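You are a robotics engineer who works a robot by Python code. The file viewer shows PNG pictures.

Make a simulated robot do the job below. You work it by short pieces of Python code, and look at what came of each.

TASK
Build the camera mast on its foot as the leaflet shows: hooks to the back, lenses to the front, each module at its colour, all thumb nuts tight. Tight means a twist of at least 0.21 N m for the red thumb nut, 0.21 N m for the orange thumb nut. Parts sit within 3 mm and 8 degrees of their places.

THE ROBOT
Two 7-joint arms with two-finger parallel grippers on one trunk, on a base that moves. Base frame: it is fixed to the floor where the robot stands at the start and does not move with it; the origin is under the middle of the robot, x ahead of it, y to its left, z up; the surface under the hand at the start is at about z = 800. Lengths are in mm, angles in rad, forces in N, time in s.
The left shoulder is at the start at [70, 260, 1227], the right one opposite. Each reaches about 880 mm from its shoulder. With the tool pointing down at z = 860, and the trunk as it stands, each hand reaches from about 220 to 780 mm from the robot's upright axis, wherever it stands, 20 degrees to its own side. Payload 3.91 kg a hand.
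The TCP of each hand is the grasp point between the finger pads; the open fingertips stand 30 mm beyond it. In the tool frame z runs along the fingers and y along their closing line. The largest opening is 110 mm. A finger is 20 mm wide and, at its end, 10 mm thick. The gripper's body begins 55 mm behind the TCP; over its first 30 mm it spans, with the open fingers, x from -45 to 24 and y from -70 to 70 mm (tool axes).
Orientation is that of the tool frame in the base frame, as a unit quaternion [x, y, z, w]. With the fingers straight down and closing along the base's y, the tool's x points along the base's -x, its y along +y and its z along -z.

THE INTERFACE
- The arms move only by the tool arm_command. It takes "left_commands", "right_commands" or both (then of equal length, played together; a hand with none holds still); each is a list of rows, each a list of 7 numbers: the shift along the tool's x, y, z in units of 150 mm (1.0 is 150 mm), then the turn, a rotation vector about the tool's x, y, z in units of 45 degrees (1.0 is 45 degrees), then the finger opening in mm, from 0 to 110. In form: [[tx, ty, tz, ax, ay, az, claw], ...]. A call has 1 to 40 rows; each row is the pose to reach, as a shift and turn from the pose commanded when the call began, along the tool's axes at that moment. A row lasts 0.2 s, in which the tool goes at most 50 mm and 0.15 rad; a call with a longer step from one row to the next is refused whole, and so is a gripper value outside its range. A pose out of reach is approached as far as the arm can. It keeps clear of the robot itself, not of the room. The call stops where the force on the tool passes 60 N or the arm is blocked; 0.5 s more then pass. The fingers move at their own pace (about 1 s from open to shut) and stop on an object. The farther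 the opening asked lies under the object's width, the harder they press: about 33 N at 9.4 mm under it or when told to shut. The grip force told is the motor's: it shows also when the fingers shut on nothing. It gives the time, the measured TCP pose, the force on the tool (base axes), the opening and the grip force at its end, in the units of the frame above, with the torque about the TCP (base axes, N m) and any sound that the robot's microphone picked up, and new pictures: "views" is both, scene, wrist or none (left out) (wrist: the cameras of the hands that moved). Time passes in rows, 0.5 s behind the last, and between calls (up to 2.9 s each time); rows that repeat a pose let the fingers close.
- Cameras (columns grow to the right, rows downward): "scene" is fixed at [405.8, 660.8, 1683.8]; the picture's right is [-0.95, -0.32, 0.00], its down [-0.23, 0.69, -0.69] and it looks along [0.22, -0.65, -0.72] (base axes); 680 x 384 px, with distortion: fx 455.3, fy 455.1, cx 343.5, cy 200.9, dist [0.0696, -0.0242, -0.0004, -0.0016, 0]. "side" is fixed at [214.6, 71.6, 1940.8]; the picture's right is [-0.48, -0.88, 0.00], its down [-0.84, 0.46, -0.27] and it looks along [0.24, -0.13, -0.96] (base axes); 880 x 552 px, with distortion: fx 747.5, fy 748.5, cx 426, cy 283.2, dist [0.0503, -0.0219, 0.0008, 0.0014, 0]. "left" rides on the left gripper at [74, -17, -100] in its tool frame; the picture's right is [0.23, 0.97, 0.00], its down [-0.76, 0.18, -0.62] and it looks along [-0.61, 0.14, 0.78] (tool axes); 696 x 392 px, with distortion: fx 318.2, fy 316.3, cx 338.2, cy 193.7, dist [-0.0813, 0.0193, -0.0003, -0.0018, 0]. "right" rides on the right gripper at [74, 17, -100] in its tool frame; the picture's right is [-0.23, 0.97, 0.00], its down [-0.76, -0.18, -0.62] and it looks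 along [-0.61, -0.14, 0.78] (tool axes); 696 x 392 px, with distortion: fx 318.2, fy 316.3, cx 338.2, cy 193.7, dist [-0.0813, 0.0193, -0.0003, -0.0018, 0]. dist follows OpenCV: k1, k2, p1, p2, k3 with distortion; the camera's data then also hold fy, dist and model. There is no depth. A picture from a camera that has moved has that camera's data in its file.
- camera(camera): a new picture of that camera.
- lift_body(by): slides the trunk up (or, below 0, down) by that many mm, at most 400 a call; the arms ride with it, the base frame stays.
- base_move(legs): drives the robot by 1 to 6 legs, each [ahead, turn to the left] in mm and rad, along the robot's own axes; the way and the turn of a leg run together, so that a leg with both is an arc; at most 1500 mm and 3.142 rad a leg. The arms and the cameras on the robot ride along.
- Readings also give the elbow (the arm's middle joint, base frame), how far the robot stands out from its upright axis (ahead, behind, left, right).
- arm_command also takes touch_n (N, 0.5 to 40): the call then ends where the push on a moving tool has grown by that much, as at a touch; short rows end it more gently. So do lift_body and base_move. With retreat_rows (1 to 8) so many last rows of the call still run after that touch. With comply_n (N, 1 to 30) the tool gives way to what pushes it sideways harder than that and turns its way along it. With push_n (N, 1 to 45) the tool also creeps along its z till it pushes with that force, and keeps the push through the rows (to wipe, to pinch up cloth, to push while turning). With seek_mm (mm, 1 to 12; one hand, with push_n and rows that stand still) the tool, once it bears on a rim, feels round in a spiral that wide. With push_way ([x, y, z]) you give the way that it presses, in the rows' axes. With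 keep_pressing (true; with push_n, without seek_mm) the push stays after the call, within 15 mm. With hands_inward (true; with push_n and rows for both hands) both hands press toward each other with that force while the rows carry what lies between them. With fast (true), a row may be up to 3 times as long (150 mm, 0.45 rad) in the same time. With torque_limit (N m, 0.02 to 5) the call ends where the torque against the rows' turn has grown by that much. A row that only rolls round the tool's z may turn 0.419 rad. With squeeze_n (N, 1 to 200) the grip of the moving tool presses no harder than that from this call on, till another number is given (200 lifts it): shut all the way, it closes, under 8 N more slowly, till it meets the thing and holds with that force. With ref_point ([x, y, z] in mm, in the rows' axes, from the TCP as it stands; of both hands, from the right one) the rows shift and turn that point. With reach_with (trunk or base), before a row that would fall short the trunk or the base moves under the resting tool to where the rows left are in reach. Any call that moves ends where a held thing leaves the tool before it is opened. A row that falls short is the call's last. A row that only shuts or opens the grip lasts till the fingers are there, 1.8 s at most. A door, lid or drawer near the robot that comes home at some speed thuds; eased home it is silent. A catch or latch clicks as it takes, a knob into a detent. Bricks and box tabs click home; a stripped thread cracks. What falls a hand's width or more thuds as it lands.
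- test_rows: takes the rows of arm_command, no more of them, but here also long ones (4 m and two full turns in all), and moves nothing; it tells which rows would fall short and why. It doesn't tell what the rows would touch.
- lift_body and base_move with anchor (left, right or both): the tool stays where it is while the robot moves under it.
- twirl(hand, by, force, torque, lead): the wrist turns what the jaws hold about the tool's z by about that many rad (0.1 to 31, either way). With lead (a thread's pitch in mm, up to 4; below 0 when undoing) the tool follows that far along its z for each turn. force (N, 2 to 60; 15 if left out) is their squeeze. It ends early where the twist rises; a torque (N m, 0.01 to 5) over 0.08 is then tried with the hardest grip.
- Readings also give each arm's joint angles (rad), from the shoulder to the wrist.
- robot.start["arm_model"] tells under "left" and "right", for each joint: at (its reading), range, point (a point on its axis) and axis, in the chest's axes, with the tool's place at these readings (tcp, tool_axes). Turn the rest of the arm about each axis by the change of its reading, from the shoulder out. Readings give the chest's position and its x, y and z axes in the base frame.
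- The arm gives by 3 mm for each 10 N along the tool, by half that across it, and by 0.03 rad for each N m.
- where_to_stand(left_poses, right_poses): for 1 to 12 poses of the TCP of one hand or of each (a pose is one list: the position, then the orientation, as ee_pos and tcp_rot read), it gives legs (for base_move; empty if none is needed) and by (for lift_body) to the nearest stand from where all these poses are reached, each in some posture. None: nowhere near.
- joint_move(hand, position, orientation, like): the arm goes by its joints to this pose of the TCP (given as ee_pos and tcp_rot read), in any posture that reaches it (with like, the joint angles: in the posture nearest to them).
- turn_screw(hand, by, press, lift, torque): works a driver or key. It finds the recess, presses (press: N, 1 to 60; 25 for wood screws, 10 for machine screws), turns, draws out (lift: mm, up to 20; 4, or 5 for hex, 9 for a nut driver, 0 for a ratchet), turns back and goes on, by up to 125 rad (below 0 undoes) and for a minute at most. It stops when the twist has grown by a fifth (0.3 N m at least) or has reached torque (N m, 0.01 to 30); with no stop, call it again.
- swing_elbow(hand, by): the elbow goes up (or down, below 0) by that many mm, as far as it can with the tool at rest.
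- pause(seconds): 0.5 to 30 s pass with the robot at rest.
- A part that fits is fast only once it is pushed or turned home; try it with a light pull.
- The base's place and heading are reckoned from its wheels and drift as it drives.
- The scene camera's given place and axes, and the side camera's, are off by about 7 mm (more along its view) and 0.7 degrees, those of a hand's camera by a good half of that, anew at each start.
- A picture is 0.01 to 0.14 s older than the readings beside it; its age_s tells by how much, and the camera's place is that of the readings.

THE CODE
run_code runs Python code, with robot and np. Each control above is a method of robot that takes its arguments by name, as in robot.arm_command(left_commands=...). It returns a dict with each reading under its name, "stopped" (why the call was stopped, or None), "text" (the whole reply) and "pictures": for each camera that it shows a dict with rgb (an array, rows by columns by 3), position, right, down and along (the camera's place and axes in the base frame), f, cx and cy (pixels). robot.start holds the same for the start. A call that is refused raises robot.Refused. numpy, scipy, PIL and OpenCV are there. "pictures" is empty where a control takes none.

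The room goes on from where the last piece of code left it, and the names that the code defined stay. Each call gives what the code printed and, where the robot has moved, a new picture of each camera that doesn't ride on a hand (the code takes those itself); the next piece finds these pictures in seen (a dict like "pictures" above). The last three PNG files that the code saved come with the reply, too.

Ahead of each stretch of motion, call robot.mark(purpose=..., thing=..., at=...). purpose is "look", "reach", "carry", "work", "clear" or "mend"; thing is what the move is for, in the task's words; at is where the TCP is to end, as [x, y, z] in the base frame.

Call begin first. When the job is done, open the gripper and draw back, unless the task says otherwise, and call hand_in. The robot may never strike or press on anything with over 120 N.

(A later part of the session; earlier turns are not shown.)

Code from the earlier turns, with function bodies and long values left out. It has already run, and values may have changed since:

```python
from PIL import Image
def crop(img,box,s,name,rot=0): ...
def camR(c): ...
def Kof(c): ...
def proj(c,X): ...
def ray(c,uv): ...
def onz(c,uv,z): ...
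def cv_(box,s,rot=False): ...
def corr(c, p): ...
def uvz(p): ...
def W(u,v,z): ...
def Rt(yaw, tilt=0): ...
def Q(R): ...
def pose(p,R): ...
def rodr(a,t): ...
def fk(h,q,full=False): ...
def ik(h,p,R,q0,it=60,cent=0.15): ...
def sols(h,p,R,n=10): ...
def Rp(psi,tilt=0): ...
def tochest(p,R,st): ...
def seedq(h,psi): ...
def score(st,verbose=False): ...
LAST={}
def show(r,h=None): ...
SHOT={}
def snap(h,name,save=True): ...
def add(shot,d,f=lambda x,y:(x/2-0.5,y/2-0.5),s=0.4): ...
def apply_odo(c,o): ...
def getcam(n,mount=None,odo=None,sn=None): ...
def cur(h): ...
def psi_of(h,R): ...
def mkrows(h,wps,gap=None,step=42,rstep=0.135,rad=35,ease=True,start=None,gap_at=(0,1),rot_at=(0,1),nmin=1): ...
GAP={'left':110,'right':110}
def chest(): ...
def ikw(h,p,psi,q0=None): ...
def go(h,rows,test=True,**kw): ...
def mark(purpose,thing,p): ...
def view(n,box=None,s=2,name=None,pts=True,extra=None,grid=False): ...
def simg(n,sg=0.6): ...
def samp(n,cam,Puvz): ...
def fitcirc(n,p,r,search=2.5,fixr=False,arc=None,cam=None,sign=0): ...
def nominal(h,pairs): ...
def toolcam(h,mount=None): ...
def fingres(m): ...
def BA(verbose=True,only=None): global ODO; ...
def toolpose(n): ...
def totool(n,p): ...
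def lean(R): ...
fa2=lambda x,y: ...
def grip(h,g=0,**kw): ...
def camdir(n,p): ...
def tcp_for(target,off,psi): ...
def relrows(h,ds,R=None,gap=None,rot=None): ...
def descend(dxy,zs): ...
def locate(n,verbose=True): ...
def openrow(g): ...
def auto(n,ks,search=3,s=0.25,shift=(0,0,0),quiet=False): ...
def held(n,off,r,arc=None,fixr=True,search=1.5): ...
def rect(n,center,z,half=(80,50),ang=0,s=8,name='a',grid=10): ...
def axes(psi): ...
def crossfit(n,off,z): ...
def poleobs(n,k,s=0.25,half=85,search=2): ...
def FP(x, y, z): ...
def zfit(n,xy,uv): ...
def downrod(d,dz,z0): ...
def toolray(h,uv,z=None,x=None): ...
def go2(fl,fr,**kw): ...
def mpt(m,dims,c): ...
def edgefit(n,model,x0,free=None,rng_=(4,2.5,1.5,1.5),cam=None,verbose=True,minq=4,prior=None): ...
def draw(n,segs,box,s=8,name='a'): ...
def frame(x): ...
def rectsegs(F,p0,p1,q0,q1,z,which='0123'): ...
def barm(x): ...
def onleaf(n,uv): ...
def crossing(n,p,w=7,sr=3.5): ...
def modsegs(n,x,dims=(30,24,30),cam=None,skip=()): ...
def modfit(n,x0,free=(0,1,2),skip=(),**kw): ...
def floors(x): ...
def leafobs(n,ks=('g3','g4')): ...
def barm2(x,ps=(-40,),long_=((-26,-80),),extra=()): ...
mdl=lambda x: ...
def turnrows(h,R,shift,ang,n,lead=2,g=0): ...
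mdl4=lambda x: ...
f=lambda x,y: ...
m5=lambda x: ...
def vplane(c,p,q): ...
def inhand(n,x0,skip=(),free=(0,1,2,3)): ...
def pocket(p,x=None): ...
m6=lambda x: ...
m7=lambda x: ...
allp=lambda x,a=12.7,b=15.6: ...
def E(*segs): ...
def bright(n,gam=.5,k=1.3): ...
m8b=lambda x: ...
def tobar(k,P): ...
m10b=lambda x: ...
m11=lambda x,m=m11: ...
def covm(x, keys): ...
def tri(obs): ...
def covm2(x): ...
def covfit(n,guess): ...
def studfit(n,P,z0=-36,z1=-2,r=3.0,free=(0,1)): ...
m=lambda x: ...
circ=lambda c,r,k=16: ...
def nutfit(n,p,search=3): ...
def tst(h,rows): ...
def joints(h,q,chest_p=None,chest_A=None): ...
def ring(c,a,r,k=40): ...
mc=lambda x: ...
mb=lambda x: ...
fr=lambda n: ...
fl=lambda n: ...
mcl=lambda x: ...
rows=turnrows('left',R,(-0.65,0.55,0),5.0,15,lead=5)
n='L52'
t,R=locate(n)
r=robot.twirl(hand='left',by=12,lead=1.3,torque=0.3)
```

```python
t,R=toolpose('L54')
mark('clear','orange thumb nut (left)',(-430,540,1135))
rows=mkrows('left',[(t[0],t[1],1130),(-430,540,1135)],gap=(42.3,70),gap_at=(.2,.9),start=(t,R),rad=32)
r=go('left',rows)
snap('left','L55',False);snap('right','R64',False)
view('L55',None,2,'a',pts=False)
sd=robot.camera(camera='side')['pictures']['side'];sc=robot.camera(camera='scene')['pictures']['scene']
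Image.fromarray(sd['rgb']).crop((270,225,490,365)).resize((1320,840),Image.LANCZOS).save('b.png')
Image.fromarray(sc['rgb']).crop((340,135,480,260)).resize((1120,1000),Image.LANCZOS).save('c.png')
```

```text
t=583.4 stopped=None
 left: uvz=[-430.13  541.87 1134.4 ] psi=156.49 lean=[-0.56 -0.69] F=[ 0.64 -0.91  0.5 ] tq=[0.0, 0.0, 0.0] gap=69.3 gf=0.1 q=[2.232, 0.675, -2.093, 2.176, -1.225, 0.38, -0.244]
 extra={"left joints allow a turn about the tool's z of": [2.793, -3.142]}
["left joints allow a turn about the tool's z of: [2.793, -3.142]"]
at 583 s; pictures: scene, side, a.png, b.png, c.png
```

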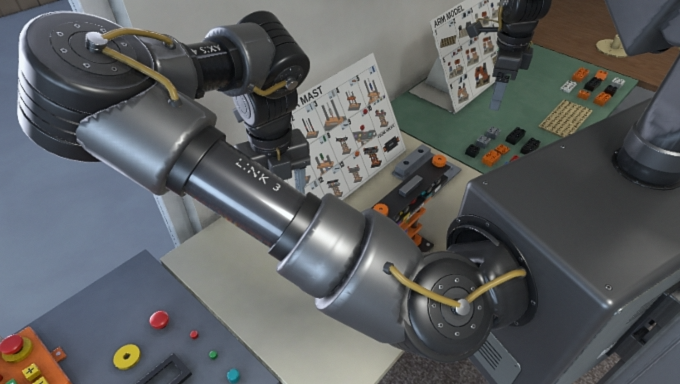

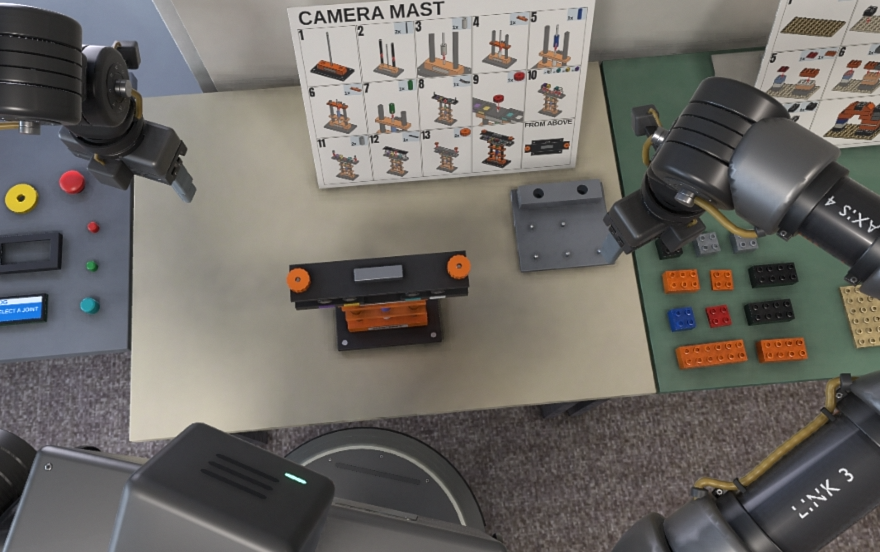

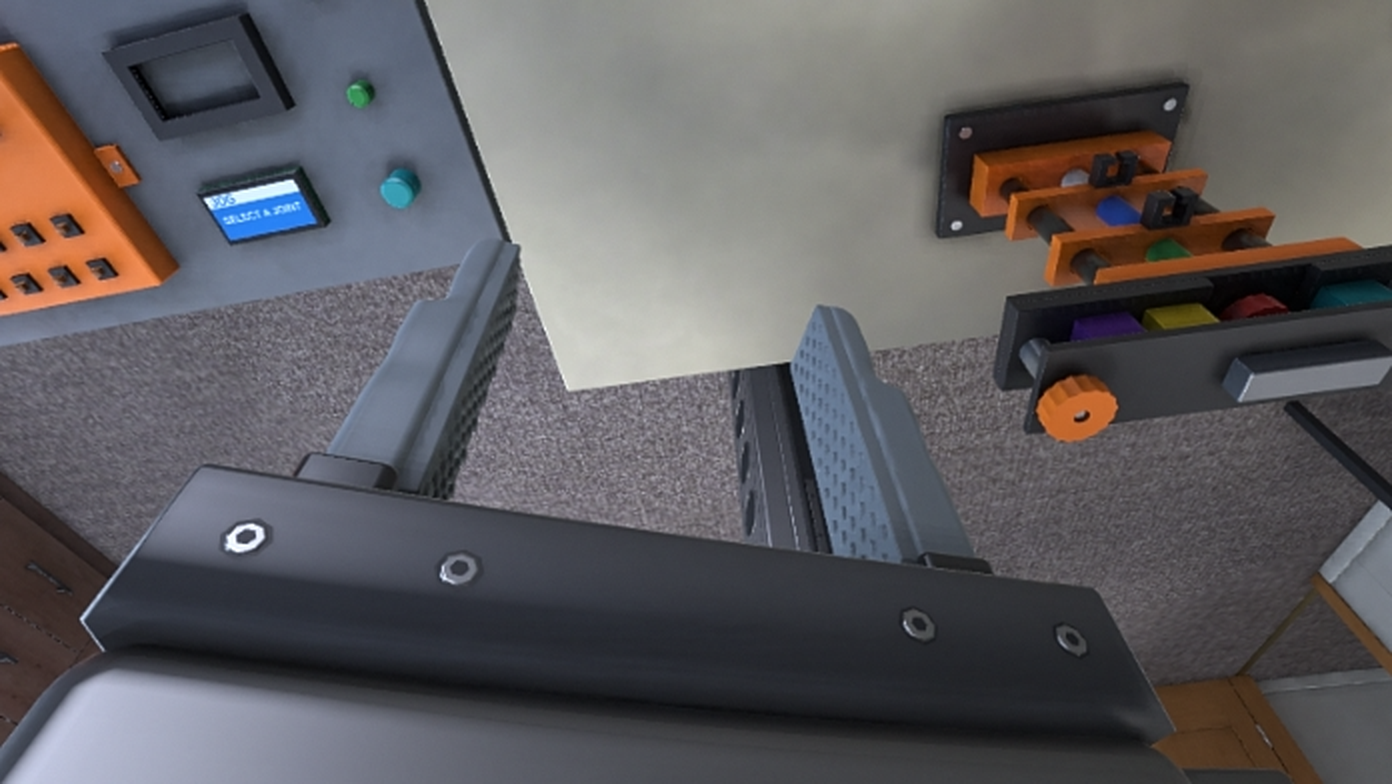

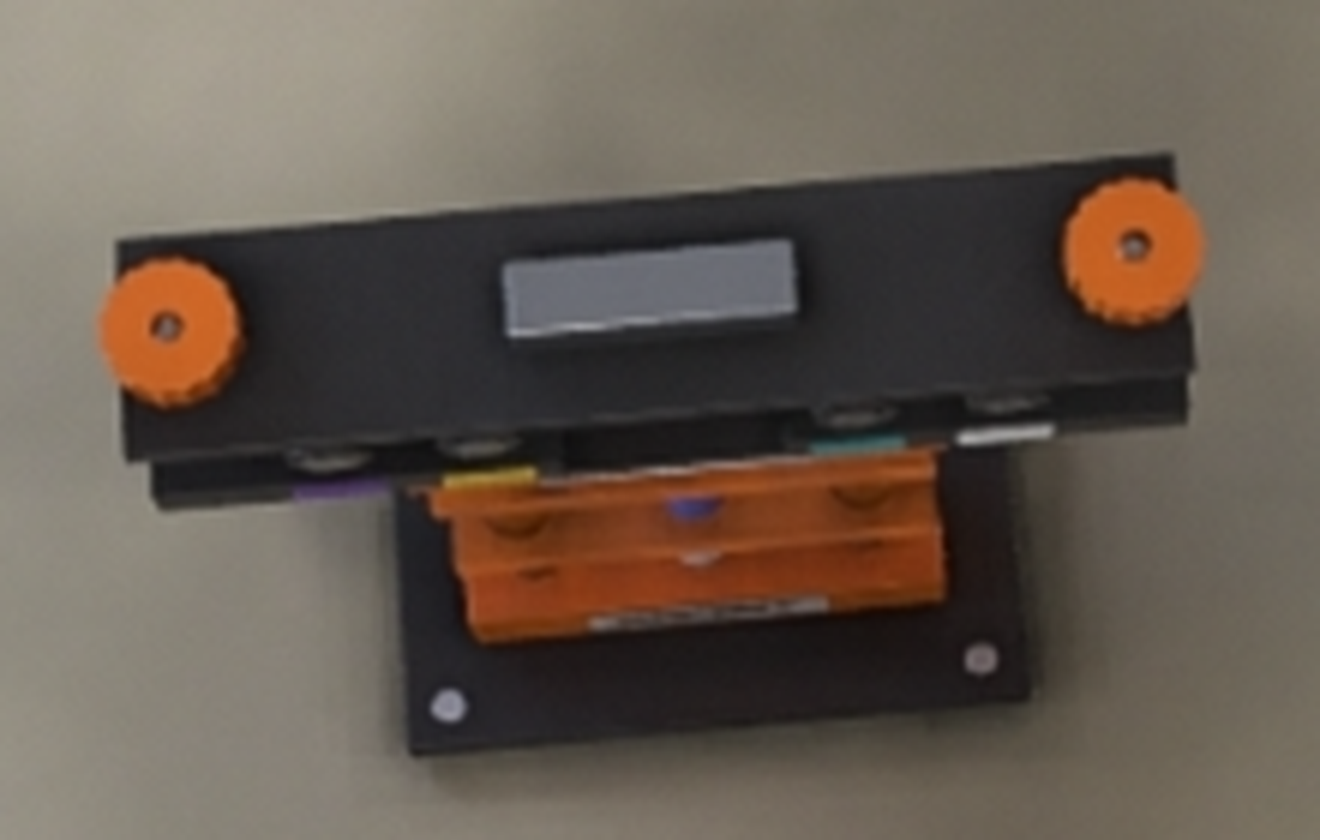

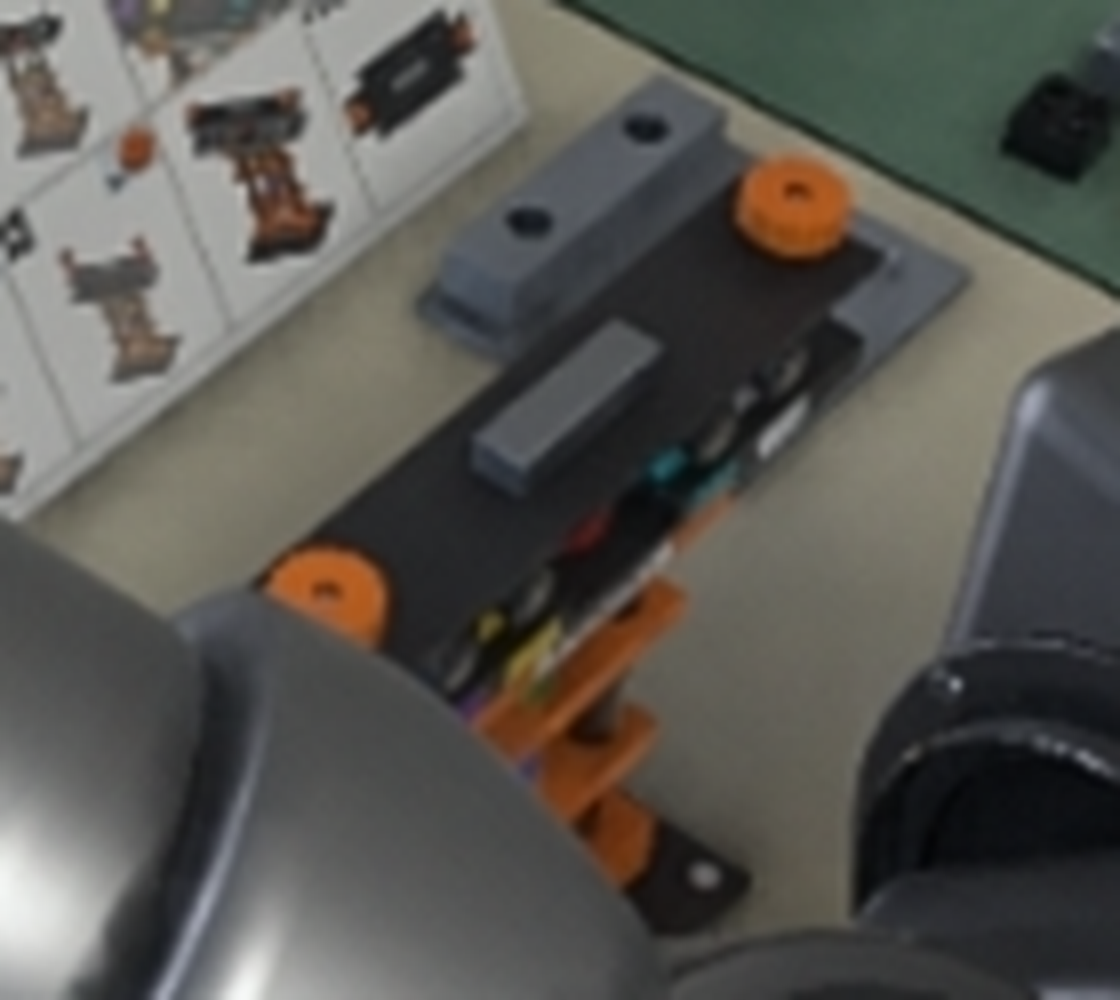

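```python
n='L55';auto(n,['scrBL','scrBR','scrFL'],search=4);t,R=locate(n)
mf=E(((-111.7,22),(-111.7,12)),((-110,23.9),(20,23.9)),((-75,-23.9),(-45,-23.9)))
x=edgefit(bright(n,.6,1.2),mf,[-179.5,425.3,-.25,1033.6],[0,1,3],rng_=(2,1.5,1,1))
c,r_,q,px=fitcirc(n,(-279.5,425.1,1048.4),3.2,2);print('left nut top',c,r_,zfit(n,(-279.5,425.1),px),'cover top',x[3])
a=SHOT['SD']['rgb'];b=sd['rgb']
Image.fromarray(np.vstack([a[:460],b[:460]])).resize((1232,1288),Image.LANCZOS).save('a.png')
```

```text
L55 scrBL d [0.57 1.12] r 3.83 q 8.4 [965.74 132.94] 
L55 scrBR d [0.77 1.2 ] r 3.67 q 10.8 [1170.25  104.96] 
L55 scrFL d [0.43 1.13] r 3.65 q 11.3 [956.62 225.68] 
L55 res [[-0.0, 0.0], [-0.1, 0.0], [0.1, -0.0]] tool [-429.34  541.89 1135.4 ] [-0.63 -0.75] 156.42
tmp fit [-180.48  423.05   -0.25 1031.75] n 80 / 80 med 0.18
left nut top [-277.92  424.48 1048.4 ] 3.229114118027361 (np.float64(1049.6), np.float64(1.27)) cover top 1031.7475018416071
at 583 s; pictures: a.png
```

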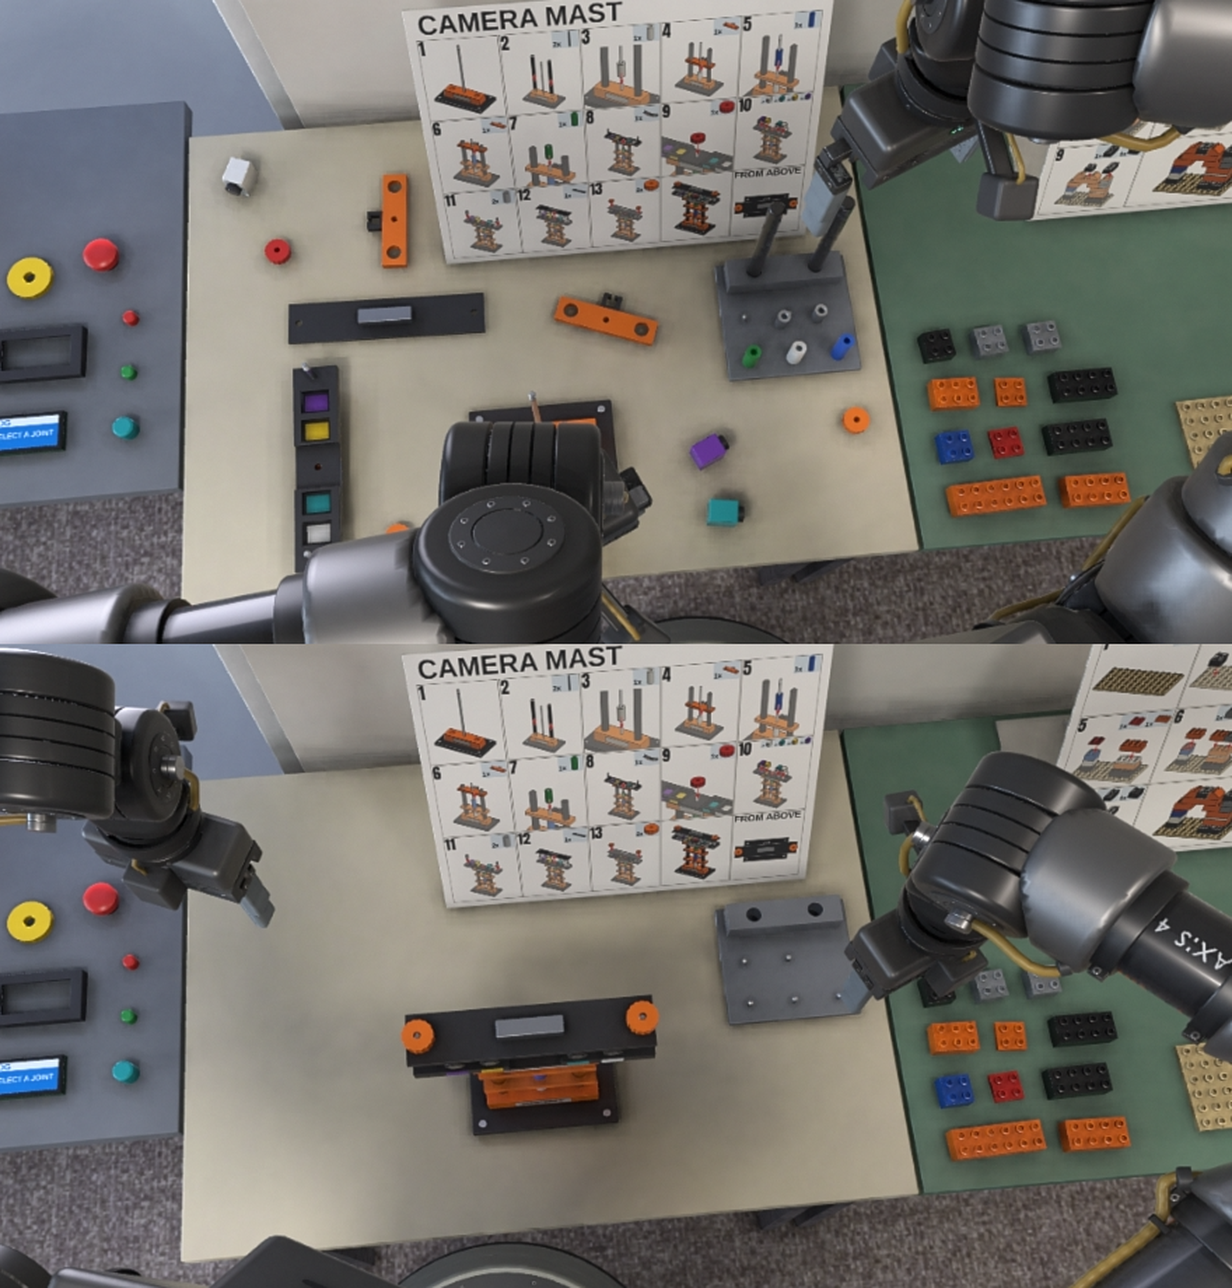

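Request:
hand_in()

```text
Handed in.
```

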